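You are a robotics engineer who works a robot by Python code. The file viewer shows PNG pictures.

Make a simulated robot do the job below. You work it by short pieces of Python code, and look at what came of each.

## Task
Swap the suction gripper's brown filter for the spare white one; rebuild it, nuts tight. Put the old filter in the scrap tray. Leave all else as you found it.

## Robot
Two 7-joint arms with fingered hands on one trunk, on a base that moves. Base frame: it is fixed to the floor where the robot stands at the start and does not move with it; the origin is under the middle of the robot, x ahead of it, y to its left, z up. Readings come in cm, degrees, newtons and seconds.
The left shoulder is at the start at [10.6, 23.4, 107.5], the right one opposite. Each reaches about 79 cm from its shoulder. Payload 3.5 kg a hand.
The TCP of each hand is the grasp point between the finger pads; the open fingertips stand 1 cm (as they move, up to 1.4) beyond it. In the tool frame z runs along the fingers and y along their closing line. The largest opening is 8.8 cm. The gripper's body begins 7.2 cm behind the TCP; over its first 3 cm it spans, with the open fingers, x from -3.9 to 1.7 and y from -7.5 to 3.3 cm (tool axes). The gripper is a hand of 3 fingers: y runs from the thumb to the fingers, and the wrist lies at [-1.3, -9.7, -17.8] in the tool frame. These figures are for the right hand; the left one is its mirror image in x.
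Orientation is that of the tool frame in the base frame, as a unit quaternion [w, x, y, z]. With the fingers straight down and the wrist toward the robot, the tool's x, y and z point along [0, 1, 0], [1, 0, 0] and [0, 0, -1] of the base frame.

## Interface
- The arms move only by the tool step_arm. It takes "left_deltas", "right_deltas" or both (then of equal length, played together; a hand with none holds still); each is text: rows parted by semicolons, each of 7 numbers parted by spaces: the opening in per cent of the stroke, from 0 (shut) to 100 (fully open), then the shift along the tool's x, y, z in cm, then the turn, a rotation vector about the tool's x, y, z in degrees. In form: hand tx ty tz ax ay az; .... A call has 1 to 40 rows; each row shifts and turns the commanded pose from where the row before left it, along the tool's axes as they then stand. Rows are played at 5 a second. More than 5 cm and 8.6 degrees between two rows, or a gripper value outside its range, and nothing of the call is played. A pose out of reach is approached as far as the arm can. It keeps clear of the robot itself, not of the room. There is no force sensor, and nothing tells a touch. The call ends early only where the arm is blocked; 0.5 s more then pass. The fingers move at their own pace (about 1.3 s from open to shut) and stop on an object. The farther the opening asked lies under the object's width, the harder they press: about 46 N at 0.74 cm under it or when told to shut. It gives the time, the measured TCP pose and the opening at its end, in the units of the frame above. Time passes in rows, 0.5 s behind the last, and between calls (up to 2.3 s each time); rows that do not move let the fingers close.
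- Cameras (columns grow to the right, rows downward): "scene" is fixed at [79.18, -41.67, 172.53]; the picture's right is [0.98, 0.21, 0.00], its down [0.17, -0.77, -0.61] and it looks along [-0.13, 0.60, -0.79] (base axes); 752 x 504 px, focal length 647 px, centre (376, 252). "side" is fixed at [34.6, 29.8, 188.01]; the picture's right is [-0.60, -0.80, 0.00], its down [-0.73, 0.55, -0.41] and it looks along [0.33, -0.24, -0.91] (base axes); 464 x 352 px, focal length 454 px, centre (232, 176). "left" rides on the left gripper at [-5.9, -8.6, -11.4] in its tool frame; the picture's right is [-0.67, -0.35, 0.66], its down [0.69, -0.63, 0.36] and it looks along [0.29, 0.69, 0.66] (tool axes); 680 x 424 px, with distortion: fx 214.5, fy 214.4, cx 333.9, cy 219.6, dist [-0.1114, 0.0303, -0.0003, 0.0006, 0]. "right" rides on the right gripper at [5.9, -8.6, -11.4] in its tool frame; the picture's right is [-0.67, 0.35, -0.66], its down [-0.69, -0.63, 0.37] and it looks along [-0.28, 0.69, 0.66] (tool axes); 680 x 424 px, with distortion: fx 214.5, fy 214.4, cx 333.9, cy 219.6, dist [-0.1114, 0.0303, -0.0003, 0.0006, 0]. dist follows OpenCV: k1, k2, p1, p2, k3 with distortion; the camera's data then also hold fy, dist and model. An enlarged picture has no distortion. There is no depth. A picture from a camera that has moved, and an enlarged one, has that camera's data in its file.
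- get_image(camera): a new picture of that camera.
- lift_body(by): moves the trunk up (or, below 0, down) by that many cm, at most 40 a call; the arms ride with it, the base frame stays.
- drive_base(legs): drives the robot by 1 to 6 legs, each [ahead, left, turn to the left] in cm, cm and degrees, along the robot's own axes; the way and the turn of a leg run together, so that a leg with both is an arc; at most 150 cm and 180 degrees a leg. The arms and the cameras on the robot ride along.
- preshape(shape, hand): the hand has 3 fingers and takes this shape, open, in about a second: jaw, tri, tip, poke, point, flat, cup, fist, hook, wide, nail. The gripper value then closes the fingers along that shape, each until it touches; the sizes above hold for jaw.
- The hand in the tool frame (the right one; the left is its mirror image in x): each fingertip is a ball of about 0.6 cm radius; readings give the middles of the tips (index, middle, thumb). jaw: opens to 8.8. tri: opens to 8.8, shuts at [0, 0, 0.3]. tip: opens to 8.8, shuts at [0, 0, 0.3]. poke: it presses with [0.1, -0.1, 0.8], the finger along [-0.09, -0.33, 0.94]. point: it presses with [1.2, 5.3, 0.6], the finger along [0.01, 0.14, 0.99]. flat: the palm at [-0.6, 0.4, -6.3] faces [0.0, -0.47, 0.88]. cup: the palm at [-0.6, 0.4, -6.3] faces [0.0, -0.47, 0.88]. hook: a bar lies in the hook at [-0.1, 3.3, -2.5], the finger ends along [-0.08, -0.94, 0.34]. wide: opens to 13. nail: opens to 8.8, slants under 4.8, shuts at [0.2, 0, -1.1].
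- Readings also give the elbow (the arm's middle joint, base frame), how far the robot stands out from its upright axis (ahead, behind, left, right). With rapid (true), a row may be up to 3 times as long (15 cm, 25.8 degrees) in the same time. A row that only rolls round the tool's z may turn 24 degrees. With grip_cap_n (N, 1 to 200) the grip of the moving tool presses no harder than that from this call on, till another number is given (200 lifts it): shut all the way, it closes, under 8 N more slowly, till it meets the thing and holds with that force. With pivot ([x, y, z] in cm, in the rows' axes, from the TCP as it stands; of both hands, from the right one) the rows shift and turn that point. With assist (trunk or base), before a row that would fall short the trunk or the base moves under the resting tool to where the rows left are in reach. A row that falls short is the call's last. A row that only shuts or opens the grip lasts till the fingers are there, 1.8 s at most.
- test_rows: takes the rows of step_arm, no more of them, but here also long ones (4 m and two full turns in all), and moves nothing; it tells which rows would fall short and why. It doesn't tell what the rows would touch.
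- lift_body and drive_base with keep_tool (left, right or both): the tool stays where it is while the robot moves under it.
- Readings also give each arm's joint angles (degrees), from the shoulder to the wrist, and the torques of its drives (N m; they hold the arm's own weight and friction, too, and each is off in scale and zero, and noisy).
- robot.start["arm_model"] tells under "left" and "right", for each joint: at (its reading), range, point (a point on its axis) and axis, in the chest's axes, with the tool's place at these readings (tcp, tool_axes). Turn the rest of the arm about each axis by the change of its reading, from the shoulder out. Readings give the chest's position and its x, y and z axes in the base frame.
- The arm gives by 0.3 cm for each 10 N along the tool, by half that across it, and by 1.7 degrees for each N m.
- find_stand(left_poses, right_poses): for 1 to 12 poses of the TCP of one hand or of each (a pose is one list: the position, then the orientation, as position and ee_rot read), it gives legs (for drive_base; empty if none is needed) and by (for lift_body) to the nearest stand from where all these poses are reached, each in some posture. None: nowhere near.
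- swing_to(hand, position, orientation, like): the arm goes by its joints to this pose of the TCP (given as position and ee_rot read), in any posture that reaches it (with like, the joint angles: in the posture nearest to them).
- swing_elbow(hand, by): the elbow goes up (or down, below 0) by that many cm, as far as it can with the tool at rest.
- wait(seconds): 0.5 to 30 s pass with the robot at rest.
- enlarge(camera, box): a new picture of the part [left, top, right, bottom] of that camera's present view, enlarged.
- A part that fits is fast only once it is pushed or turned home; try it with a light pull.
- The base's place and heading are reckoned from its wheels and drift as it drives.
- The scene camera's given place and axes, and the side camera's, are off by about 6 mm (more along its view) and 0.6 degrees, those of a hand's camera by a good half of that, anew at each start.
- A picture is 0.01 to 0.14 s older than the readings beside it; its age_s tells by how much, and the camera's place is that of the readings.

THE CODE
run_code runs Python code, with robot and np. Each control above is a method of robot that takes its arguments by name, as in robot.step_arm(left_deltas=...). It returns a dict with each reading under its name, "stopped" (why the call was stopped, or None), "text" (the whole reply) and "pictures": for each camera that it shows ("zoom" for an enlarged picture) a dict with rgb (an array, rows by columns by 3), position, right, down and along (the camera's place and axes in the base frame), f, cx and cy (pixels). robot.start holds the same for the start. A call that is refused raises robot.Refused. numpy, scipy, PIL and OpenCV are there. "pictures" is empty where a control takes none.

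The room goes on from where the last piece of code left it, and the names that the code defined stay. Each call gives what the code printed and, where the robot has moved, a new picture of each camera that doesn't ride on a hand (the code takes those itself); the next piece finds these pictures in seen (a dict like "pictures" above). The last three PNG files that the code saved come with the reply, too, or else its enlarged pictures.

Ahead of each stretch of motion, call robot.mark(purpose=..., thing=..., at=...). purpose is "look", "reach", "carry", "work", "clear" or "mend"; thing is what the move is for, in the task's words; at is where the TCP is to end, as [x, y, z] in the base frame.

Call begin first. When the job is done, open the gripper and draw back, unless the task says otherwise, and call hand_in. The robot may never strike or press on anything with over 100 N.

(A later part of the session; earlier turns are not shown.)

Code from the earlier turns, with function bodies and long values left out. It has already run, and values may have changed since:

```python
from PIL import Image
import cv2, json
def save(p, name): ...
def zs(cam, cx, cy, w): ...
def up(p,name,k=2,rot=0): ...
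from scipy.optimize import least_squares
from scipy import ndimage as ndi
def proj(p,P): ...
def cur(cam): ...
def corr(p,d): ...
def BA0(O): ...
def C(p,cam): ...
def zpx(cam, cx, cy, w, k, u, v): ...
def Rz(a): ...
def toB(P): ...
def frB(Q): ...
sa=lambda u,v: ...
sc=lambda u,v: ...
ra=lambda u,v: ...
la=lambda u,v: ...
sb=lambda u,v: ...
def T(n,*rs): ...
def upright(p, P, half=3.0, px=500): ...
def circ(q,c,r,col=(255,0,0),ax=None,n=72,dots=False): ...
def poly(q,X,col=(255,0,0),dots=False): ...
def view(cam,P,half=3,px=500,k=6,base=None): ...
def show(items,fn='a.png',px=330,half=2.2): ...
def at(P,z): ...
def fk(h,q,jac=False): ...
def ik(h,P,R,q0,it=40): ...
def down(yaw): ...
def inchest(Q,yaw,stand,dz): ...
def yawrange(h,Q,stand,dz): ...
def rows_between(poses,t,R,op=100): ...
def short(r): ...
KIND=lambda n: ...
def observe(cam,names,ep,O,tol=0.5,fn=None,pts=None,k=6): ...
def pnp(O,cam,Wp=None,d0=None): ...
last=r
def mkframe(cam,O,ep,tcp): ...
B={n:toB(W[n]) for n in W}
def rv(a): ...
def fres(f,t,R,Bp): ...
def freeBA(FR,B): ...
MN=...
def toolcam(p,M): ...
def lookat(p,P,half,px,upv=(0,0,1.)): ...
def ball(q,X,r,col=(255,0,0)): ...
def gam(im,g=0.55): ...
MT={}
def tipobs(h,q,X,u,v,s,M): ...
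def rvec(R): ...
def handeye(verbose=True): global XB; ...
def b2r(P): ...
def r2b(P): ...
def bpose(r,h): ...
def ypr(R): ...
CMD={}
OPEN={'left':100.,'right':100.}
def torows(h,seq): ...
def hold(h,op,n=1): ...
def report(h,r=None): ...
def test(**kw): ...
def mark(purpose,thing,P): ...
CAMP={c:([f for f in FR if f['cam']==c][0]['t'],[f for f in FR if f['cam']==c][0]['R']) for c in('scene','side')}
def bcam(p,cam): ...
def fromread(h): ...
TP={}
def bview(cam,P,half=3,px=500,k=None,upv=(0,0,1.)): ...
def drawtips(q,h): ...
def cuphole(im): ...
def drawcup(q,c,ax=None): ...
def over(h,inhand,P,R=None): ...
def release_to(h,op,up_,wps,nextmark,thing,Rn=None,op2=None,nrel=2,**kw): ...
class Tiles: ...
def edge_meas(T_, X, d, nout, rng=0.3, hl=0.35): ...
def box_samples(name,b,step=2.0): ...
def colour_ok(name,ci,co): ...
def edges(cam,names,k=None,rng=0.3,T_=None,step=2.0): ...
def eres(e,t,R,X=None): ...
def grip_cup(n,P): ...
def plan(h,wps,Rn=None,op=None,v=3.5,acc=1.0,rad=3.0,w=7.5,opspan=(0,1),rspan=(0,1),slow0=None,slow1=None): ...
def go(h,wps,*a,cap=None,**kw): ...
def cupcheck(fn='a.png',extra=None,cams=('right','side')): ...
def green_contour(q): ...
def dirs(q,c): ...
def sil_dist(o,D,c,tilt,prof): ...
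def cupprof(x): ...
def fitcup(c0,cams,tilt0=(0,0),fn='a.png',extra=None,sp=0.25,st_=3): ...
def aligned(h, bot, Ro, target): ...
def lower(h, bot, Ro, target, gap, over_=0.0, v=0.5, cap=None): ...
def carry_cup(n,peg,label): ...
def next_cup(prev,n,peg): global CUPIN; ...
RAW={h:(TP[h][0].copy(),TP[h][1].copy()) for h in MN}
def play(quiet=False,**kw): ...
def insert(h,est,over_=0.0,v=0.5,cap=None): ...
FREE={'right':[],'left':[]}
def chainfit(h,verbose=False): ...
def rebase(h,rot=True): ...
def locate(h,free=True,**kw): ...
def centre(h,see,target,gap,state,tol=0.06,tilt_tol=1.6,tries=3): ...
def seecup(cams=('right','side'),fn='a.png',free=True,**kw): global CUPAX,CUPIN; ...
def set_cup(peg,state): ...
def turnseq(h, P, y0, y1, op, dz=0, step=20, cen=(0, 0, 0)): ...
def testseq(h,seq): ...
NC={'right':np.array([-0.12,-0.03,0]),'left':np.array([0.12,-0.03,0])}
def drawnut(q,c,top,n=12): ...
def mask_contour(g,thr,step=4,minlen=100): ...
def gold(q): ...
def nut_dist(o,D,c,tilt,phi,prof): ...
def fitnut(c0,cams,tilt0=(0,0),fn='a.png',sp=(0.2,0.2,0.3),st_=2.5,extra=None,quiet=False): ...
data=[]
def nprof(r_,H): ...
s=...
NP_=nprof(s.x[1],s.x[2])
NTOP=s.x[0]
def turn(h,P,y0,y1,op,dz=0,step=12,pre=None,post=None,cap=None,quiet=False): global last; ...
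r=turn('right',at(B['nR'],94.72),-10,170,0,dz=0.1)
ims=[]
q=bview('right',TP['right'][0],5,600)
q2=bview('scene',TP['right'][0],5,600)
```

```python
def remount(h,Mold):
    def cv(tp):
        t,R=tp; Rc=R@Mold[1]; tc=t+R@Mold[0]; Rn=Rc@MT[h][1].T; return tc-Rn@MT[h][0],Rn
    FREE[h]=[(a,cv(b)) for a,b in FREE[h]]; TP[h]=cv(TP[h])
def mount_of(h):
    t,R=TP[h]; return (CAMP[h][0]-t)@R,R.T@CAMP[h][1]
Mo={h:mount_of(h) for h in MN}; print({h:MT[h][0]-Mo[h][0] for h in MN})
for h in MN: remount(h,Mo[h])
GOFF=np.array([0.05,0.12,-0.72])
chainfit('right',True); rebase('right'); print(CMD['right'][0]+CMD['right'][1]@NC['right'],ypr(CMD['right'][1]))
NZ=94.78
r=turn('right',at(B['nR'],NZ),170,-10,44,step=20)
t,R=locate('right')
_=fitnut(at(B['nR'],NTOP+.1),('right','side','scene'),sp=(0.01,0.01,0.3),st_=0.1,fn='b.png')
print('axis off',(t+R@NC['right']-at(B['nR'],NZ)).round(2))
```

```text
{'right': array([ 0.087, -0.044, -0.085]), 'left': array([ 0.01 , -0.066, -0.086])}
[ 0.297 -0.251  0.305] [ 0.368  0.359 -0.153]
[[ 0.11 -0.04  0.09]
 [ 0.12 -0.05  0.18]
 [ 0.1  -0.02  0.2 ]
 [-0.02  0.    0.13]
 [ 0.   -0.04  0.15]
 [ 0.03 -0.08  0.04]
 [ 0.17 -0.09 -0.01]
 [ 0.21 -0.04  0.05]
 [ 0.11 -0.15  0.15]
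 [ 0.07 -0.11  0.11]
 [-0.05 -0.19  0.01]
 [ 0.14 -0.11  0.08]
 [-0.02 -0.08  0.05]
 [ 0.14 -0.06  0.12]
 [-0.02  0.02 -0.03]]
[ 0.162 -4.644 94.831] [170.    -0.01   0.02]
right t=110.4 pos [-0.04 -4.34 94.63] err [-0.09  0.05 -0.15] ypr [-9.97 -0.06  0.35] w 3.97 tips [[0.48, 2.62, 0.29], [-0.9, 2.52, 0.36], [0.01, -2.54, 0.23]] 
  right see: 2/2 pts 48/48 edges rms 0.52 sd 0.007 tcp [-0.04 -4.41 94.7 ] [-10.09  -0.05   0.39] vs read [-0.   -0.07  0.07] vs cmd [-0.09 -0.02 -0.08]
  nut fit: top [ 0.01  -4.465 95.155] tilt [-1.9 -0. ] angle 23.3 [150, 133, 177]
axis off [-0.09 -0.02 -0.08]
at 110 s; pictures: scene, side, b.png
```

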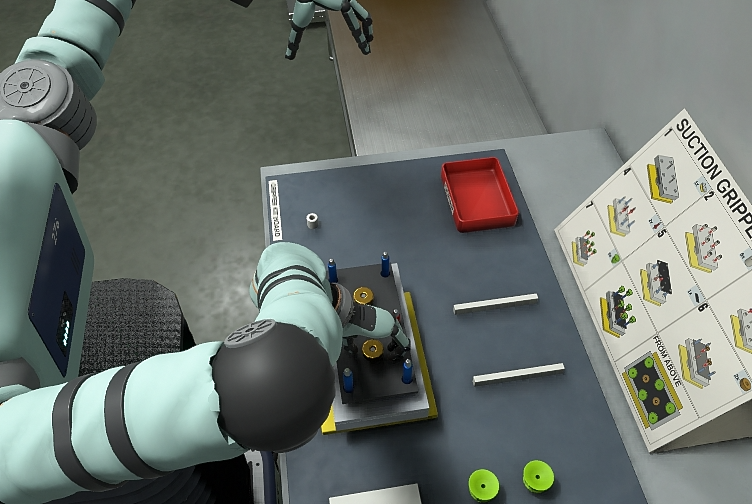

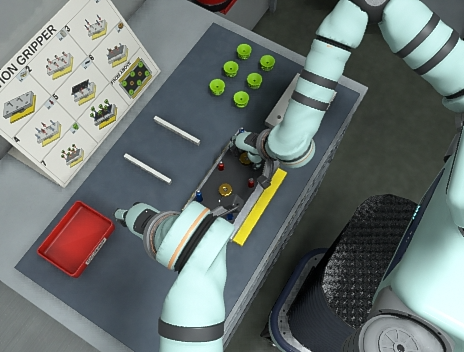

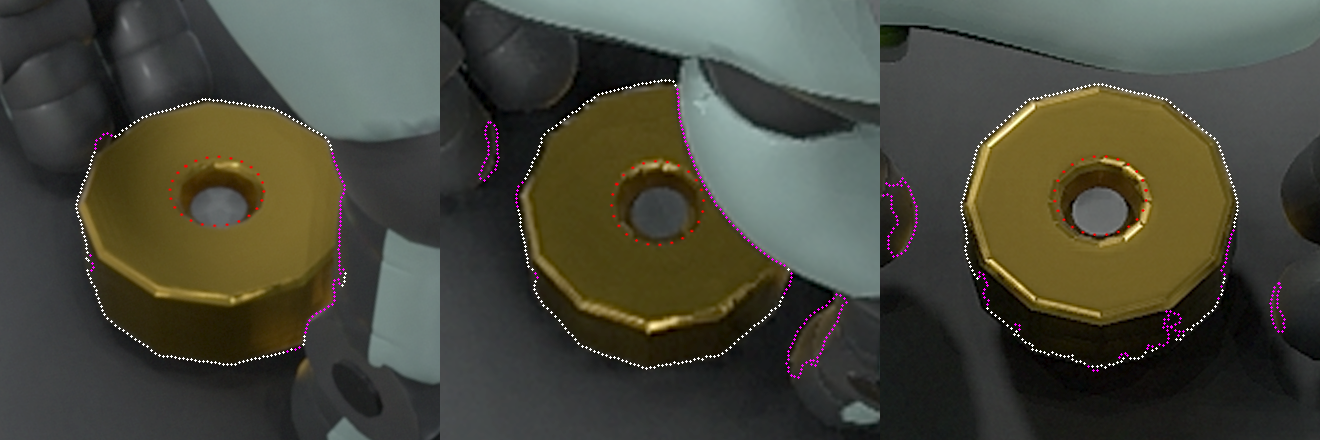

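```python
def chainfit(h,verbose=False):
    S=FREE[h][-30:]; a=np.array([s[0][0] for s in S]); b=np.array([s[1][0] for s in S]); m=RAW[h][0]
    w=1/np.sqrt(0.05**2+(0.003*np.linalg.norm(a-m,axis=1))**2+(0.004*np.arange(len(S))[::-1])**2+np.array([(0.0006*np.degrees(np.linalg.norm(rvec(s[0][1].T@RAW[h][1]))))**2 for s in S]))
    ro=np.array([rvec(s[1][1]@s[0][1].T) for s in S])
    def res(x): return np.concatenate([(((a-m)@rv(x[3:]).T+m+x[:3]-b)*w[:,None]).ravel(),(np.degrees(x[3:]-ro)/0.25).ravel()])
    s=least_squares(res,np.zeros(6),loss='soft_l1',f_scale=2)
    if verbose: print(s.x[:3],np.degrees(s.x[3:])); print((s.fun[:3*len(S)].reshape(-1,3)/w[:,None]).round(2)[-verbose:])
    return m+s.x[:3],rv(s.x[3:])@RAW[h][1]
def nutz(n,z0,cams,fn='a.png'):
    data=[];qs=[]
    for cam in cams:
        q=bview(cam,at(B[n],z0-.5),2.4,400); ct=mask_contour(gold(q),7); data.append((q['position'],dirs(q,ct))); qs.append((q,ct))
    res=lambda x:np.concatenate([nut_dist(o,D,at(B[n],x[0]),(0,0),x[1],NP_)/0.02 for o,D in data]); best=None
    for ph in(0,10,20):
        x=np.array([z0,ph],float)
        for fs in(5,1): s=least_squares(res,x,loss='cauchy',f_scale=fs); x=s.x
        if best is None or s.cost<best.cost: best=s
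    x=best.x; ims=[]
    for (q,ct),(o,D) in zip(qs,data):
        q['rgb']=gam(q['rgb'],.7); e=np.abs(nut_dist(o,D,at(B[n],x[0]),(0,0),x[1],NP_))
        for a,b in zip(ct,e): cv2.circle(q['rgb'],(int(a[0]),int(a[1])),1,(255,255,255) if b<0.04 else (255,0,255),-1)
        ims.append(q['rgb'])
    Image.fromarray(np.hstack(ims)).save(fn)
    print('  %s up %.3f angle %.1f inl %d'%(n,x[0]-NTOP,x[1]%30,(np.abs(best.fun)<2).sum())); return x[0]
z=nutz('nR',NTOP+.05,('right','side','scene'))
rebase('right')
r=turn('right',at(B['nR'],94.8),-10,170,0,dz=0.22,pre=hold('right',0),cap=18); print(r['right_joint torques'])
t,R=locate('right',free=False); z=nutz('nR',z+.08,('right','side','scene'))
```

```text
nR up 0.081 angle 23.0 inl 407
right t=115.4 pos [-0.1  -4.67 94.84] err [-0.05 -0.06 -0.18] ypr [170.12   0.17  -0.12] w 2.08 tips [[0.63, 1.57, 0.25], [-1.0, 1.66, 0.36], [-0.05, -1.82, 0.28]] 
[15.4, 8.04, 2.14, -6.64, 0.26, 0.21, -0.04]
  right see: 0/0 pts 17/19 edges rms 0.23 sd 0.028 tcp [-0.02 -4.75 94.87] [169.94   0.2   -0.06] vs read [ 0.08 -0.08  0.03] vs cmd [ 0.03 -0.14 -0.15]
  nR up 0.118 angle 25.5 inl 318
at 115 s; pictures: scene, side, a.png
```

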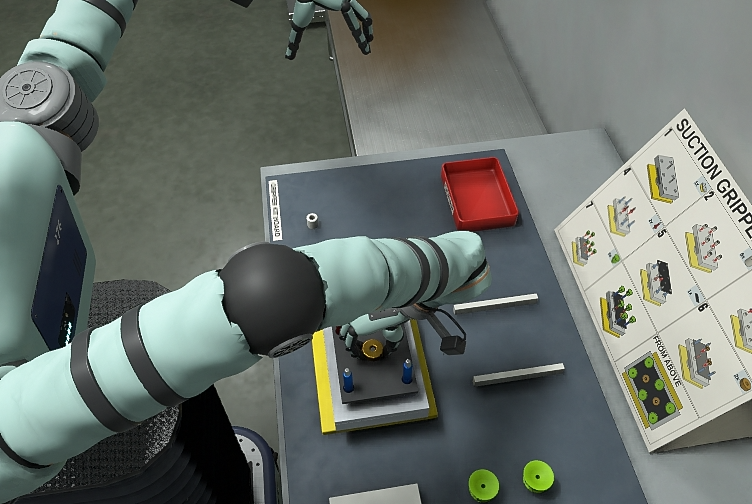

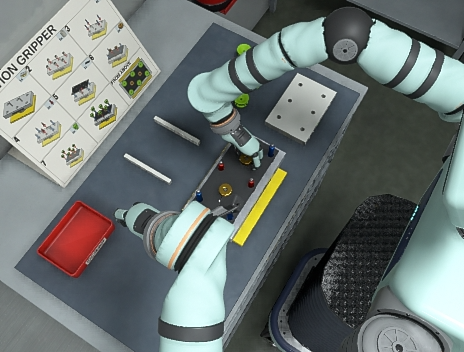

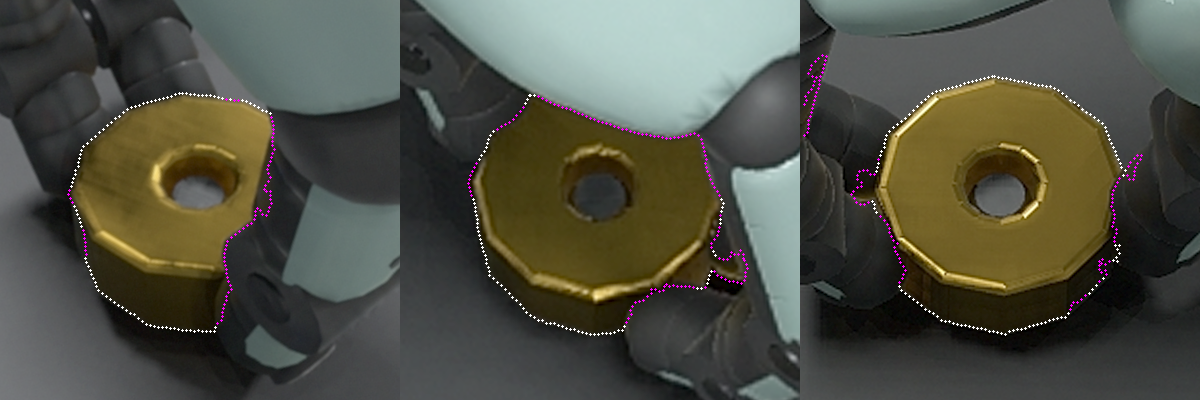

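```python
rebase('right')
for y1 in(190,200,210):
    seq=turnseq('right',at(B['nR'],94.9),170,-10,44,step=20,cen=NC['right'])+turnseq('right',at(B['nR'],94.9),-10,y1,44,step=15,cen=NC['right']); print(y1,testseq('right',seq))
YAW={'right':170}
def stroke(h,n,y0,y1,zn,dz,cap=18,step=13,cams=None):
    # open, turn back to y0, grip, turn to y1
    rebase(h); zg=zn-NTOP+94.76; P=at(B[n],zg)
    back=turnseq(h,P,YAW[h],y0,44,step=21,cen=NC[h])
    t0=CMD[h][0]+CMD[h][1]@NC[h]; d=t0-P
    back=[(o,p+d*max(0,1-(i+1)/4),R) for i,(o,p,R) in enumerate(back)]
    pre=hold(h,44)+back+[(0,back[-1][1],back[-1][2])]
    r=turn(h,P,y0,y1,0,dz=dz,step=step,pre=pre,cap=cap); YAW[h]=y1
    locate(h,free=False); return nutz(n,zn+0.07*np.sign(y1-y0),cams or (h,'side','scene'))
TURNS={'nR':360}
for i in range(2):
    z1=stroke('right','nR',-10,190,z,0.3); TURNS['nR']+=200; print(TURNS,last['right_joint angles']); dz_=z1-z; z=z1
    if dz_>0.17 or dz_<0.02: break
```

```text
190 every row is in reach
200 every row is in reach
210 every row is in reach
right t=124.1 pos [ 0.09 -4.76 95.01] err [ 0.1  -0.13 -0.17] ypr [-169.73    0.24   -0.08] w 2.08 tips [[0.47, 1.56, 0.29], [-1.02, 1.64, 0.27], [0.01, -1.84, 0.26]] 
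  right see: 3/3 pts 24/25 edges rms 0.45 sd 0.018 tcp [ 0.02 -4.76 94.98] [-169.8     0.38   -0.03] vs read [-0.06 -0.   -0.03] vs cmd [ 0.03 -0.14 -0.2 ]
  nR up 0.183 angle 15.7 inl 334
{'nR': 560} [121.5, 12.7, -138.9, 64.0, -156.1, -103.8, -125.9]
right t=132.9 pos [ 0.03 -4.55 95.13] err [ 0.04  0.07 -0.12] ypr [-169.58    0.1    -0.29] w 1.82 tips [[0.73, 1.63, 0.46], [-1.04, 1.52, 0.38], [-0.02, -1.8, 0.34]] 
  right see: 2/2 pts 24/25 edges rms 0.47 sd 0.019 tcp [ 0.05 -4.59 95.12] [-169.61    0.28   -0.15] vs read [ 0.02 -0.04 -0.01] vs cmd [ 0.06  0.03 -0.12]
  nR up 0.242 angle 29.1 inl 366
{'nR': 760} [120.8, 12.8, -138.4, 63.3, -156.4, -104.4, -125.6]
at 133 s; pictures: scene, side, a.png
```

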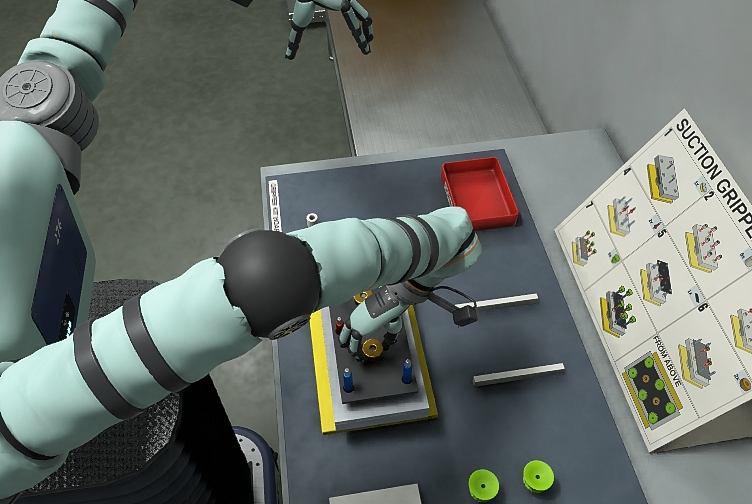

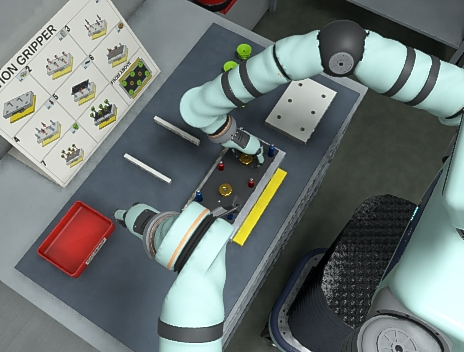

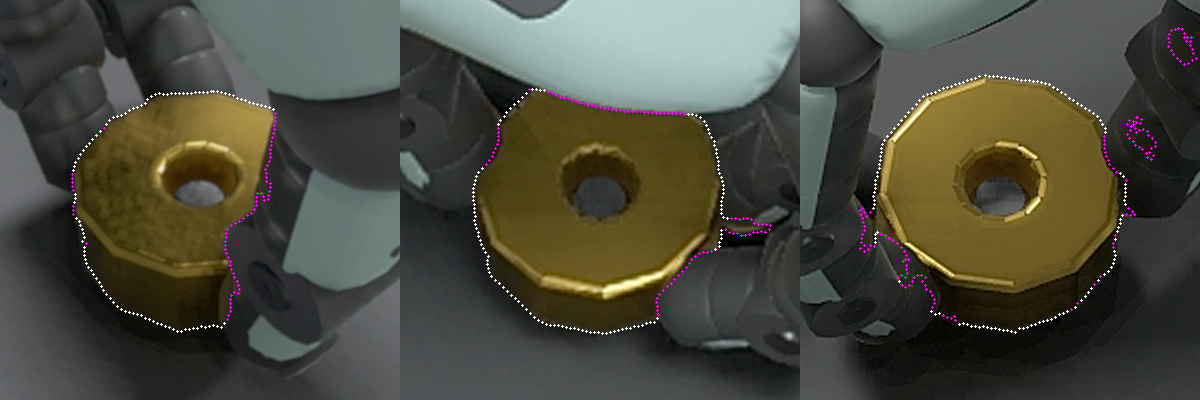

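```python
for i in range(4):
    z1=stroke('right','nR',-10,190,z,0.3); TURNS['nR']+=200; print(TURNS); dz_=z1-z; z=z1
    if dz_>0.14 or dz_<0.02: break
```

```text
right t=141.7 pos [ 0.11 -4.68 95.15] err [ 0.12 -0.06 -0.15] ypr [-169.73    0.24   -0.08] w 2.14 tips [[0.54, 1.68, 0.35], [-0.89, 1.64, 0.27], [-0.17, -1.84, 0.21]] 
  right see: 2/2 pts 24/26 edges rms 0.34 sd 0.026 tcp [ 0.1  -4.7  95.19] [-169.79    0.33    0.01] vs read [-0.01 -0.02  0.04] vs cmd [ 0.11 -0.08 -0.12]
  nR up 0.319 angle 24.4 inl 358
{'nR': 960}
right t=150.2 pos [ 0.03 -4.86 95.21] err [ 0.04 -0.24 -0.17] ypr [-169.58   -0.01   -0.09] w 1.88 tips [[0.55, 1.49, 0.44], [-1.0, 1.66, 0.25], [0.01, -1.78, 0.2]] 
  right see: 2/2 pts 24/25 edges rms 0.51 sd 0.019 tcp [ 0.03 -4.77 95.25] [-169.67    0.11   -0.12] vs read [0.01 0.09 0.04] vs cmd [ 0.04 -0.15 -0.13]
  nR up 0.386 angle 16.2 inl 357
{'nR': 1160}
right t=159.3 pos [-0.06 -4.62 95.23] err [-0.05  0.   -0.22] ypr [-169.48    0.26   -0.33] w 1.86 tips [[0.47, 1.6, 0.4], [-1.04, 1.51, 0.35], [-0.11, -1.9, 0.17]] 
  right see: 3/3 pts 24/24 edges rms 0.48 sd 0.019 tcp [-0.03 -4.6  95.31] [-169.47    0.35   -0.29] vs read [0.04 0.02 0.09] vs cmd [-0.02  0.02 -0.13]
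  nR up 0.454 angle 1.6 inl 373
{'nR': 1360}
right t=167.8 pos [-0.01 -4.72 95.42] err [-0.   -0.09 -0.1 ] ypr [-169.07    0.03    0.07] w 1.98 tips [[0.6, 1.66, 0.24], [-1.02, 1.55, 0.34], [-0.02, -1.81, 0.18]] 
  right see: 3/3 pts 27/27 edges rms 0.42 sd 0.016 tcp [ 0.01 -4.59 95.52] [-169.07    0.2     0.18] vs read [0.02 0.13 0.1 ] vs cmd [0.02 0.03 0.01]
  nR up 0.705 angle 25.2 inl 163
{'nR': 1560}
at 168 s; pictures: scene, side, a.png
```

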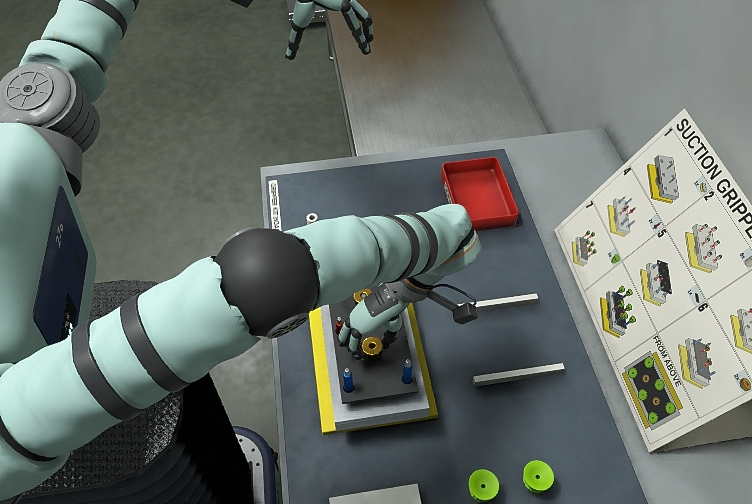

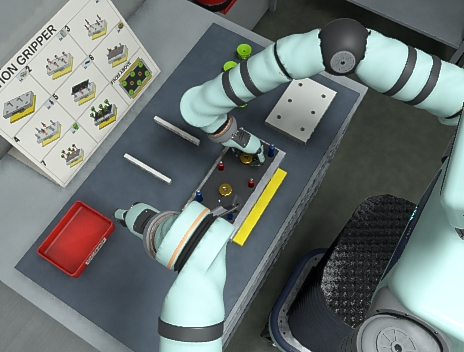

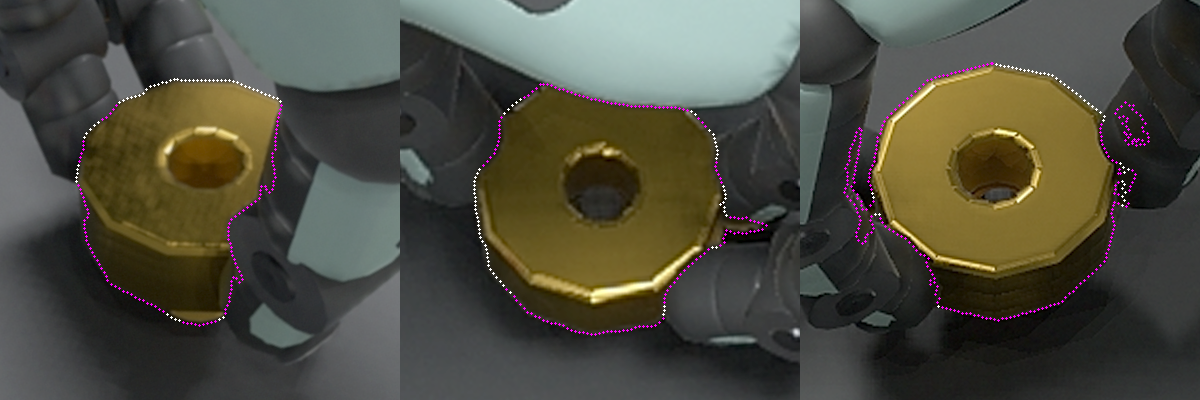

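```python
def fitnut(c0,cams,tilt0=(0,0),fn='a.png',sp=(0.2,0.2,0.3),st_=2.5,extra=None,quiet=False):
    data=[];qs=[]
    for cam in cams:
        q=bview(cam,c0-[0,0,.5],2.4,440); ct=mask_contour(gold(q),7); data.append((q['position'],dirs(q,ct))); qs.append((q,ct))
    def res(x,fs):
        e=np.concatenate([nut_dist(o,D,c0+x[:3],x[3:5],x[5],NP_)/0.02 for o,D in data])
        return np.concatenate([0.5*np.sign(e)*fs*np.sqrt(np.log1p((e/fs)**2)),x[:3]/sp,(x[3:5]-tilt0)/st_])
    best=None
    for ph in(0,10,20):
        x=np.array([0,0,0,*tilt0,ph],float)
        for fs in(5,2,1): s=least_squares(res,x,args=(fs,)); x=s.x
        if best is None or s.cost<best.cost: best=s
    x=best.x; c=c0+x[:3]; Ro=rv(np.radians([x[3],x[4],0])); ims=[]; cnt=[]
    for (q,ct),(o,D) in zip(qs,data):
        q['rgb']=gam(q['rgb'],.7); e=np.abs(nut_dist(o,D,c,x[3:5],x[5],NP_)); cnt.append(int((e<0.04).sum()))
        for a,b in zip(ct,e): cv2.circle(q['rgb'],(int(a[0]),int(a[1])),1,(255,255,255) if b<0.04 else (255,0,255),-1)
        tt=np.linspace(0,2*np.pi,25); poly(q,c+np.stack([.5*np.cos(tt),.5*np.sin(tt),0*tt-.05],1)@Ro.T,dots=True)
        if extra: extra(q)
        ims.append(q['rgb'])
    Image.fromarray(np.hstack(ims)).save(fn)
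    if not quiet: print('  nut fit: top',c.round(3),'tilt',x[3:5].round(1),'angle %.1f'%(x[5]%30),cnt)
    return c,Ro,x[5]%30
c,Ro,ph=fitnut(at(B['nR'],NTOP+.7),('right','side','scene'),st_=5)
t,R=TP['right']; NUTIN={'right':(c-t)@R}; NUTAX={'right':R.T@Ro}; print(NUTIN)
NLEN=NTOP-93.39
rebase('right'); t0=CMD['right'][0].copy()
NPARK={'nR':np.array([-2.5,-26.5,85.425])}
for yw in(90,60,30):
    Gp=at(NPARK['nR'],85.425+NLEN)-down(yw)@NUTIN['right']
    seq=plan('right',[at(t0,102.5),at([-2,-22],102.5),Gp+[0,0,7],Gp+[0,0,.8]],down(yw),rad=[3.5,6,3],v=3.5,slow0=(1.2,0.5),rspan=(0.15,0.92),w=8); print(yw,len(seq),testseq('right',seq[:40]))
```

```text
nut fit: top [-0.06  -4.399 95.754] tilt [-1.9 -1.5] angle 23.7 [107, 127, 155]
{'right': array([-0.2  ,  0.029, -0.235])}
90 29 right hand would fall short: row 19, 20, 21, 22, 24 (row 19: joint 3, 5 at its end (1 is at the shoulder); short by 0.5 cm and 2.0 degrees; another posture of the arm reaches the last pose; with assist the robot looks for a place from which the rows are in reach)
60 36 right hand would fall short: row 22, 23, 24, 25, 26, 27, 29 (row 22: joint 3, 5 at its end (1 is at the shoulder); short by 0.7 cm and 4.0 degrees; another posture of the arm reaches the last pose; with assist the robot looks for a place from which the rows are in reach)
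30 43 right hand would fall short: row 25, 26, 27, 28, 29, 30, 31, 32, 34 (row 25: joint 3, 5 at its end (1 is at the shoulder); short by 1.0 cm and 8.0 degrees; another posture of the arm reaches the last pose; with assist the robot looks for a place from which the rows are in reach)
at 168 s; pictures: scene, side, a.png
```

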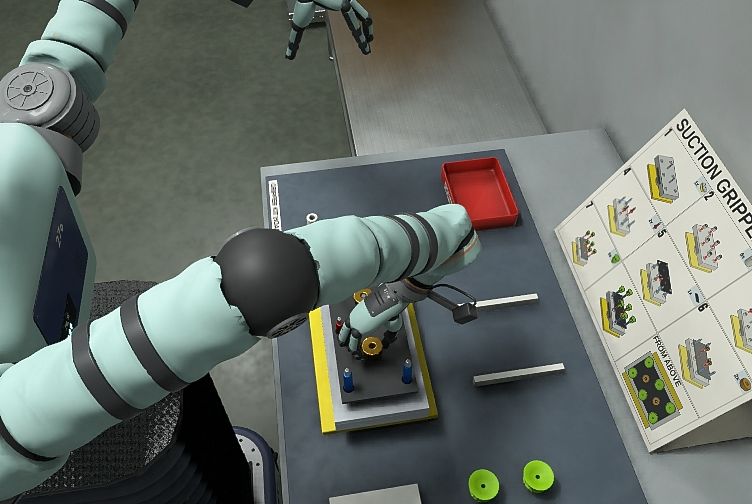

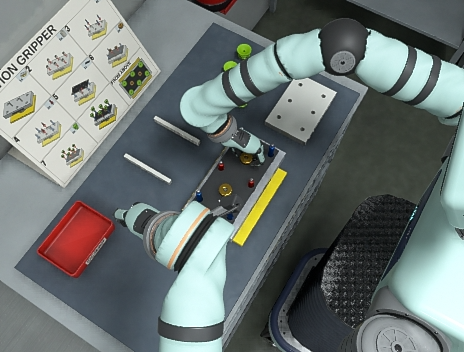

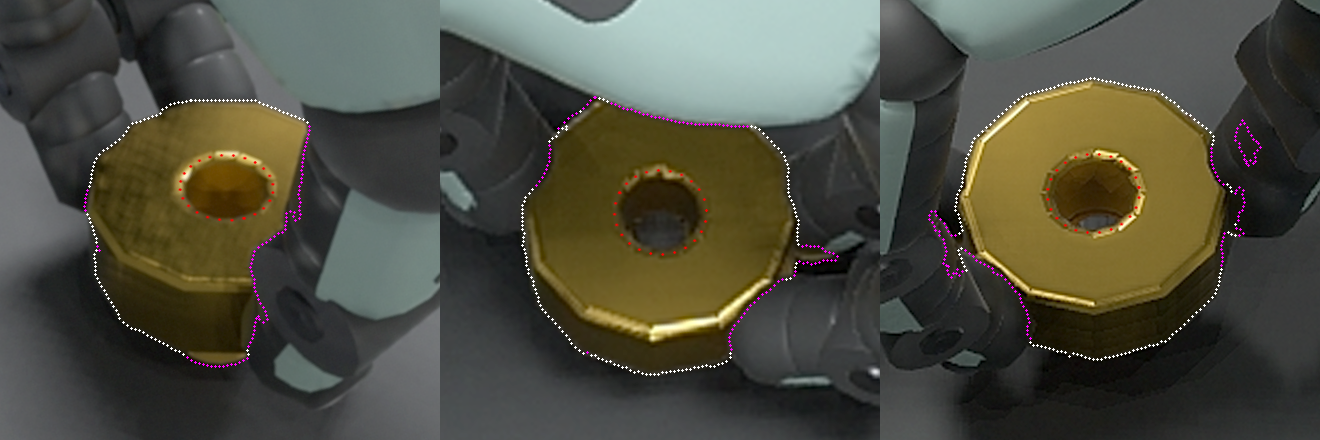

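```python
def plan_yaw(h,wps,y0,y1,**kw):
    # like plan, but the hand turns about the vertical from y0 to y1 (may exceed 180)
    w=kw.pop('w',14); rspan=kw.pop('rspan',(0,1)); keep=CMD[h]; k=abs(y1-y0)/90 if abs(y1-y0)>1 else 1
    tilt=CMD[h][1]@down(y0).T
    CMD[h]=(keep[0],down(0)); seq=plan(h,wps,down(90 if abs(y1-y0)>1 else 0),w=w/k,rspan=rspan,**kw); CMD[h]=keep
    out=[]
    for i,(o,P,R) in enumerate(seq):
        g=ypr(R)[0]/90 if abs(y1-y0)>1 else 1; f=max(0,1-(i+1)/min(6,len(seq)))
        out.append((o,P,rv(rvec(tilt)*f)@down(y0+(y1-y0)*g)))
    return out
for yw in(30,0):
  for rs in((0.12,0.5),(0.12,0.65),(0.12,0.8)):
    Gp=at(NPARK['nR'],85.425+NLEN)-down(yw)@NUTIN['right']
    seq=plan_yaw('right',[at(t0,102.5),at([-2,-22],102.5),Gp+[0,0,7],Gp+[0,0,.8]],190,yw,rad=[3.5,6,3],v=3.5,slow0=(1.2,0.5),rspan=rs,w=20); print(yw,rs,len(seq),testseq('right',seq[:40])[:150])
q=bview('right',at(B['nR'],94.5),2.4,700); q['rgb']=gam(q['rgb'],.5); save(q,'a.png')
```

```text
30 (0.12, 0.5) 36 right hand would fall short: row 15, 16, 17, 18, 19, 20, 21, 22, 23, 24, 25, 26, 27, 28, 29, 30, 31, 32, 33, 34, 35 (row 15: joint 3, 5 at its end (1 
30 (0.12, 0.65) 27 right hand would fall short: row 13, 14, 15, 16, 17, 18, 19, 20, 21, 22, 23, 24, 25, 26, 27 (row 13: joint 3, 5 at its end (1 is at the shoulder); sho
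30 (0.12, 0.8) 22 right hand would fall short: row 12, 13, 14, 15, 16, 17, 18, 19, 20, 21, 22 (row 12: joint 3, 5 at its end (1 is at the shoulder); short by 0.5 cm and
0 (0.12, 0.5) 41 right hand would fall short: row 16, 17, 18, 19, 20, 21, 22, 23, 38, 39, 40 (row 16: joint 3, 5 at its end (1 is at the shoulder); short by 1.0 cm and
0 (0.12, 0.65) 31 right hand would fall short: row 14, 15, 16, 17, 18, 19, 20, 21, 22, 23, 24, 25, 26, 27, 28, 29, 30, 31 (row 14: joint 3, 5 at its end (1 is at the sh
0 (0.12, 0.8) 26 right hand would fall short: row 14, 15, 16, 17, 18, 19, 20, 21, 22, 23, 24, 25, 26 (row 14: joint 3, 5 at its end (1 is at the shoulder); short by 1.
at 168 s; pictures: scene, side, a.png
```

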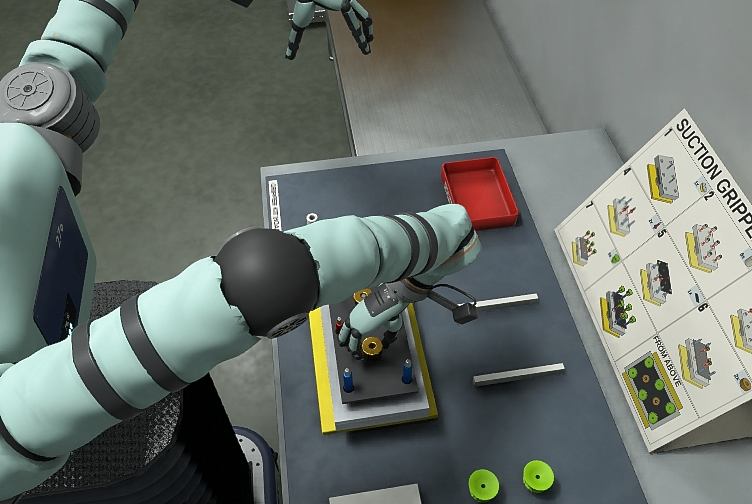

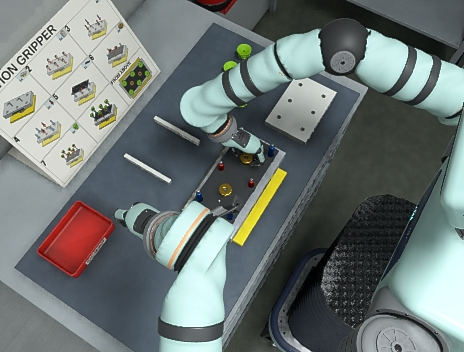

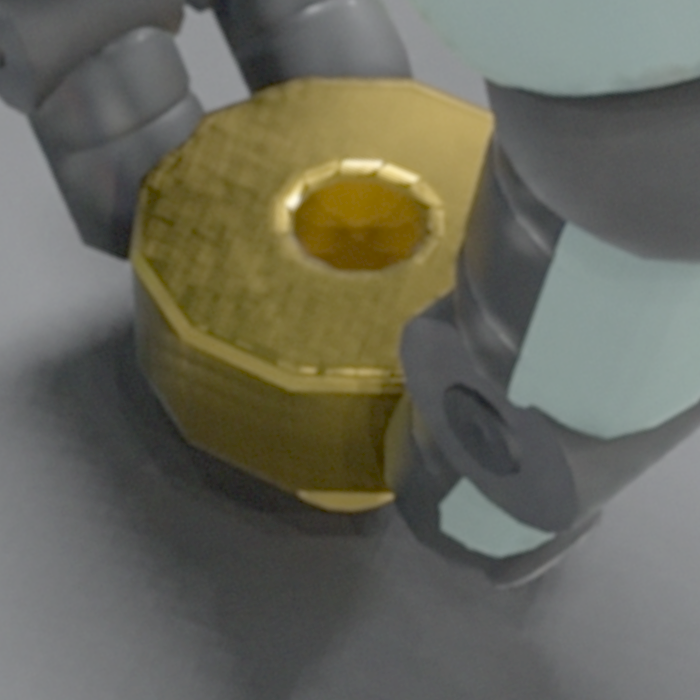

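```python
from scipy.interpolate import PchipInterpolator
def keyplan(h,keys,cen=(0,0,0),v=3.5,w=18,acc=0.35,op=None,slow0=None,slow1=None,opspan=(0,1)):
    # keys: (x,y,z,yaw) of the point cen (tool frame); the first is the present pose
    cen=np.array(cen,float); K=np.array(keys,float); K[0,:3]=CMD[h][0]+CMD[h][1]@cen; sc=np.array([v,v,v,w])
    s=np.concatenate([[0],np.cumsum(np.linalg.norm(np.diff(K/sc,axis=0),axis=1))]); f=PchipInterpolator(s,K); ss=np.linspace(0,s[-1],3000); X=f(ss)
    ds=np.linalg.norm(np.diff(X/sc,axis=0),axis=1); S=np.concatenate([[0],np.cumsum(ds)]); L=S[-1]
    sp=np.minimum(1,np.sqrt(2*acc*np.minimum(S,L-S))+0.05)
    if slow0: sp=np.minimum(sp,np.sqrt((slow0[1]/v)**2+2*acc*np.maximum(0,S-slow0[0]/v)))
    if slow1: sp=np.minimum(sp,np.sqrt((slow1[1]/v)**2+2*acc*np.maximum(0,L-S-slow1[0]/v)))
    tt=np.concatenate([[0],np.cumsum(ds/((sp[1:]+sp[:-1])/2))]); n=int(np.ceil(tt[-1])); tilt=rvec(CMD[h][1]@down(K[0,3]).T); out=[]
    op=OPEN[h] if op is None else op
    for i in range(1,n+1):
        x=np.array([np.interp(i/n*tt[-1],tt,X[:,k]) for k in range(4)]); R=rv(tilt*max(0,1-i/min(n,8)))@down(x[3])
        g=np.clip((np.interp(i/n*tt[-1],tt,S)/L-opspan[0])/(opspan[1]-opspan[0]),0,1)
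        out.append((OPEN[h]+(op-OPEN[h])*g,x[:3]-R@cen,R))
    return out
NLEN=NTOP-93.39
zt=85.425+NLEN
seq=keyplan('right',[(0,0,0,190),(0,-4.5,97.1,190),(0,-4.5,97.3,150),(0,-4.5,97.5,70),(0,-4.6,99.5,30),(-0.5,-8,102,10),(-1.8,-19,100.5,0),(-2.5,-26,93,0),(-2.5,-26.5,zt+1.0,0)],cen=NUTIN['right'],slow0=(1.2,0.5))
print(len(seq),testseq('right',seq[:40])[:200])
for o,P,R in seq: print(P.round(1),ypr(R)[0])
```

```text
23 right hand would fall short: row 22, 23 (row 22: joint 5 at its end (1 is at the shoulder); short by 0.9 cm and 0.0 degrees; another posture of the arm reaches the last pose; with assist the robot loo
[ 0.  -4.6 96. ] -170.0
[ 0.  -4.7 96.5] -170.0
[ 0.1 -4.7 96.9] -171.54
[ 0.  -4.7 97. ] 179.28
[-0.  -4.7 97. ] 163.86
[-0.1 -4.7 97.1] 145.91
[-0.1 -4.6 97.1] 127.96
[-0.2 -4.6 97.1] 110.0
[-0.2 -4.5 97.2] 92.05
[-0.2 -4.5 97.2] 74.1
[-0.2 -4.4 97.6] 56.28
[-0.1 -4.4 98.6] 39.06
[ -0.2  -4.9 100. ] 23.2
[ -0.5  -7.  101.6] 12.11
[ -0.9 -10.2 101.7] 6.03
[ -1.3 -13.6 101.3] 2.5
[ -1.6 -17.  100.7] 0.39
[ -2.  -20.3  99.6] 0.0
[ -2.3 -23.   97.4] 0.0
[ -2.5 -25.1  94.7] 0.0
[ -2.5 -26.   91.4] 0.0
[ -2.5 -26.3  88.9] 0.0
[ -2.5 -26.3  87.9] 0.0
at 168 s; pictures: scene, side
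```

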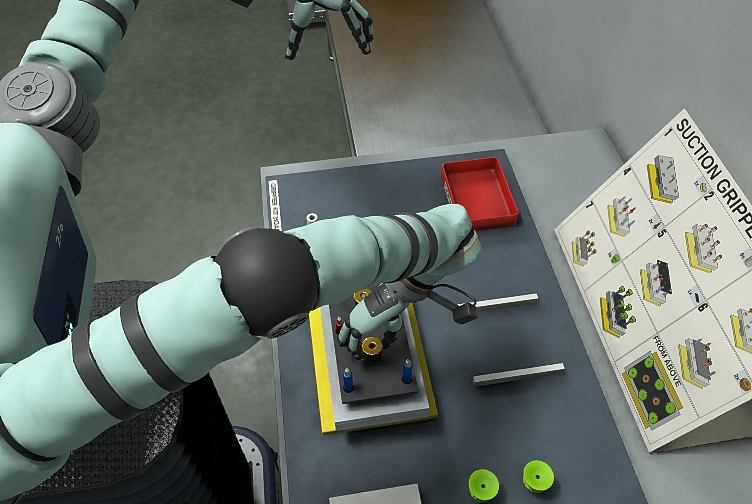

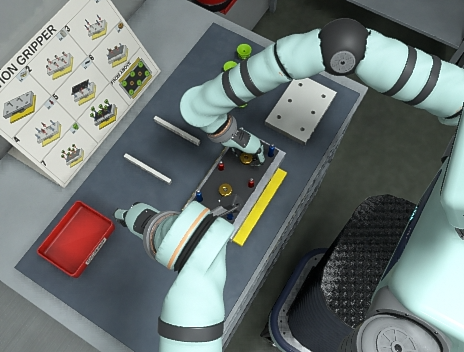

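```python
def nutpath(pk,yw,zend): return keyplan('right',[(0,0,0,190),(0,-4.5,97.1,190),(0,-4.5,97.3,150),(0,-4.5,97.5,70),(0,-4.6,99.5,30),(pk[0]*.2,-8,102,8+yw*.1),(pk[0]*.7,-19,100.5,yw*.7),(pk[0],pk[1]+.5,93,yw),(pk[0],pk[1],zend,yw)],cen=NUTIN['right'],slow0=(1.2,0.5))
for pk in((-2.5,-26.5),(0.5,-26.5)):
    for yw in(20,0,-20,-35):
        print(pk,yw,testseq('right',nutpath(pk,yw,zt-.3))[:120])
```

```text
(-2.5, -26.5) 20 every row is in reach
(-2.5, -26.5) 0 right hand would fall short: row 23, 24 (row 23: joint 5 at its end (1 is at the shoulder); short by 1.9 cm and 0.0 degr
(-2.5, -26.5) -20 right hand would fall short: row 23, 24 (row 23: joint 3, 5 at its end (1 is at the shoulder); short by 1.4 cm and 1.0 d
(-2.5, -26.5) -35 every row is in reach
(0.5, -26.5) 20 every row is in reach
(0.5, -26.5) 0 right hand would fall short: row 24 (row 24: joint 5 at its end (1 is at the shoulder); short by 0.7 cm and 0.0 degrees;
(0.5, -26.5) -20 every row is in reach
(0.5, -26.5) -35 every row is in reach
at 168 s; pictures: scene, side
```

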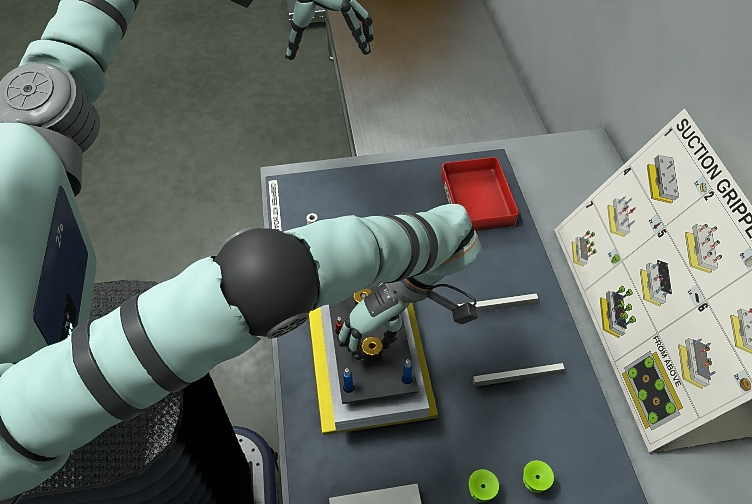

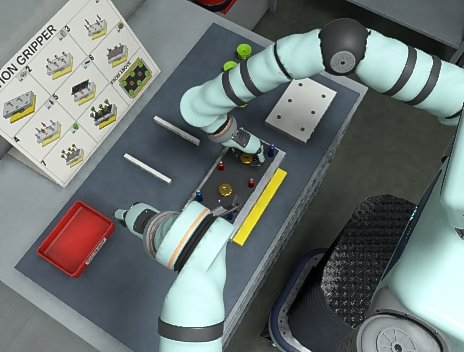

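```python
seq=nutpath((-2.5,-26.5),25,zt+0.8); print(testseq('right',nutpath((-2.5,-26.5),25,zt-.5))[:150])
mark('carry','right nut',at(NPARK['nR'],86.6))
try:
    r=play(right=seq); print(r['right_joint angles'])
    t,R=locate('right'); c,Ro,ph=fitnut(t+R@NUTIN['right'],('right','side'),st_=5)
    ims=[]
    for cam,P in(('scene',at(B['nR'],94)),('side',at(B['nR'],94)),('right',c-[0,0,1])):
        q=bview(cam,P,2.4,440); circ(q,at(B['nR'],93.39),0.75,dots=True,n=24); ims.append(gam(q['rgb'],.7))
    Image.fromarray(np.hstack(ims)).save('b.png')
except robot.Refused as e: print('refused',e)
```

```text
every row is in reach
refused row 12 steps farther than a row can; nothing moved
at 168 s; pictures: scene, side
```

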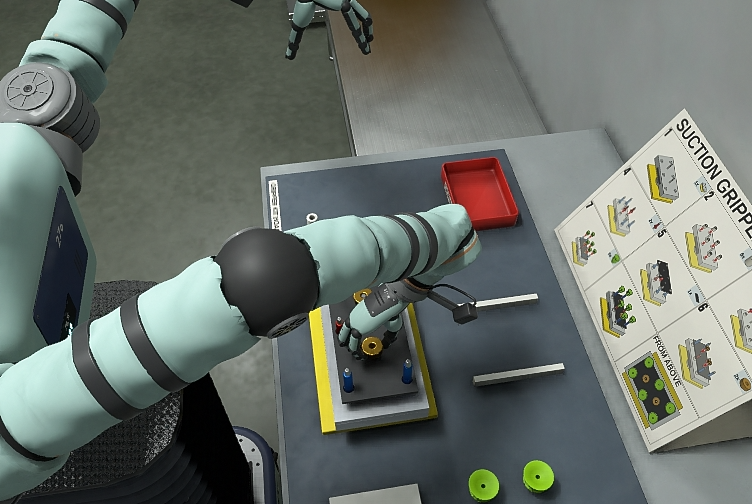

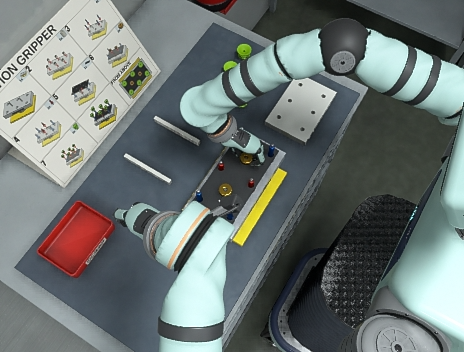

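```python
def keyplan(h,keys,cen=(0,0,0),v=3.5,w=18,acc=0.35,op=None,slow0=None,slow1=None,opspan=(0,1)):
    cen=np.array(cen,float); K=np.array(keys,float); K[0,:3]=CMD[h][0]+CMD[h][1]@cen; sc=np.array([v,v,v,w])
    s=np.concatenate([[0],np.cumsum(np.linalg.norm(np.diff(K/sc,axis=0),axis=1))]); f=PchipInterpolator(s,K); ss=np.linspace(0,s[-1],3000); X=f(ss)
    dX=np.diff(X,axis=0); ds=np.linalg.norm(dX/sc,axis=1); S=np.concatenate([[0],np.cumsum(ds)]); L=S[-1]
    lim=np.minimum(1,ds/np.maximum(1e-9,np.minimum(np.abs(dX[:,3])/7.8,np.linalg.norm(dX[:,:3],axis=1)/0.25))); lim=np.append(lim,lim[-1])
    lim=ndi.minimum_filter1d(lim,int(1.0/L*3000)+1)
    sp=np.minimum(lim,np.sqrt(2*acc*np.minimum(S,L-S))+0.05)
    if slow0: sp=np.minimum(sp,np.sqrt((slow0[1]/v)**2+2*acc*np.maximum(0,S-slow0[0]/v)))
    if slow1: sp=np.minimum(sp,np.sqrt((slow1[1]/v)**2+2*acc*np.maximum(0,L-S-slow1[0]/v)))
    for i in range(1,len(sp)): sp[i]=min(sp[i],np.sqrt(sp[i-1]**2+2*acc*ds[i-1]))
    for i in range(len(sp)-2,-1,-1): sp[i]=min(sp[i],np.sqrt(sp[i+1]**2+2*acc*ds[i]))
    tt=np.concatenate([[0],np.cumsum(ds/((sp[1:]+sp[:-1])/2))]); n=int(np.ceil(tt[-1])); tilt=rvec(CMD[h][1]@down(K[0,3]).T); out=[]
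    op=OPEN[h] if op is None else op
    for i in range(1,n+1):
        x=np.array([np.interp(i/n*tt[-1],tt,X[:,k]) for k in range(4)]); R=rv(tilt*max(0,1-i/min(n,8)))@down(x[3])
        g=np.clip((np.interp(i/n*tt[-1],tt,S)/L-opspan[0])/(opspan[1]-opspan[0]),0,1)
        out.append((OPEN[h]+(op-OPEN[h])*g,x[:3]-R@cen,R))
    return out
seq=nutpath((-2.5,-26.5),25,zt+0.8); print(len(seq),testseq('right',seq)[:150])
try:
    r=play(right=seq); print(r['right_joint angles'])
    t,R=locate('right'); c,Ro,ph=fitnut(t+R@NUTIN['right'],('right','side'),st_=5)
    ims=[]
    for cam,P in(('scene',at(B['nR'],94)),('side',at(B['nR'],94)),('right',c-[0,0,1])):
        q=bview(cam,P,2.4,440); circ(q,at(B['nR'],93.39),0.75,dots=True,n=24); ims.append(gam(q['rgb'],.7))
    Image.fromarray(np.hstack(ims)).save('b.png')
except robot.Refused as e: print('refused',e)
```

```text
29 every row is in reach
right t=174.7 pos [ -2.43 -26.49  87.57] err [ 0.18 -0.16 -0.11] ypr [25.65  0.1  -0.14] w 1.97 tips [[0.65, 1.55, 0.33], [-0.9, 1.5, 0.26], [0.08, -1.77, 0.12]] 
[87.0, 84.2, -112.2, 126.0, -158.3, 33.8, -116.5]
  right see: 2/3 pts 27/27 edges rms 0.49 sd 0.008 tcp [ -2.37 -26.43  87.74] [25.61  0.14  0.21] vs read [0.06 0.06 0.17] vs cmd [ 0.24 -0.1   0.06]
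  nut fit: top [ -2.302 -26.518  87.955] tilt [-1.9  1.5] angle 6.9 [108, 158]
at 175 s; pictures: scene, side, a.png, b.png
```

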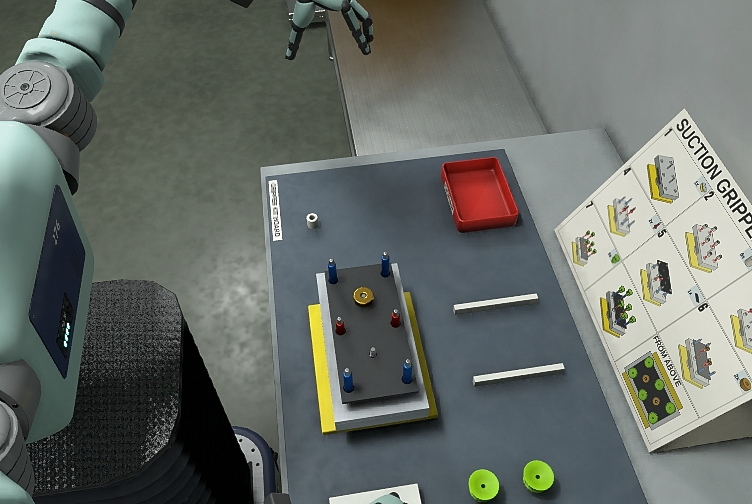

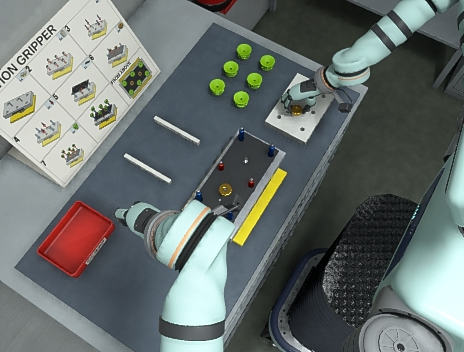

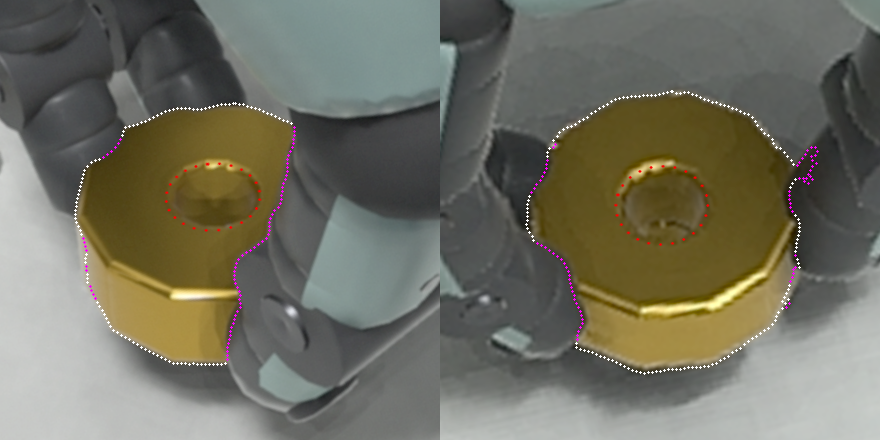

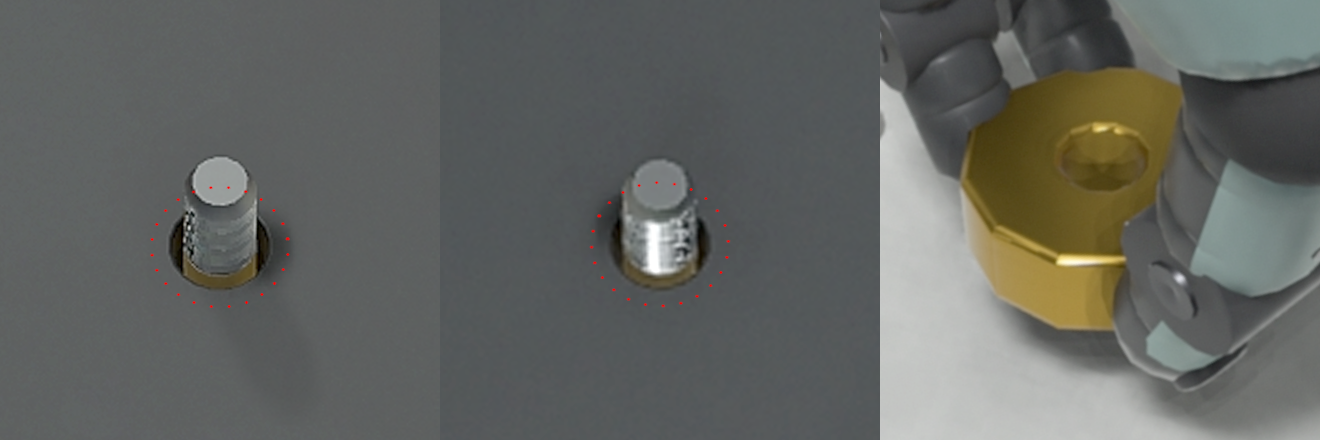

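```python
p=cur('right'); up(p,'a.png',1.5); cb=bcam(p,'right'); print(proj(cb,at(B['nL'],94)),proj(cb,at(B['nR'],94)))
ims=[]
for n in('nL','nR'):
    try:
        u,v=proj(cb,at(B[n],94)); q=lookat(bcam(zs('right',u,v,113),'right'),at(B[n],94.2),2.4,500); circ(q,at(B[n],93.39),0.55,dots=True,n=16); circ(q,at(B[n],NTOP),1.45,dots=True,n=24); ims.append(gam(q['rgb'],.7))
    except Exception as e: print(e)
Image.fromarray(np.hstack(ims)).save('b.png')
```

```text
[ 172.516 -270.186] [259.571 -71.956]
at 175 s; pictures: a.png, b.png
```

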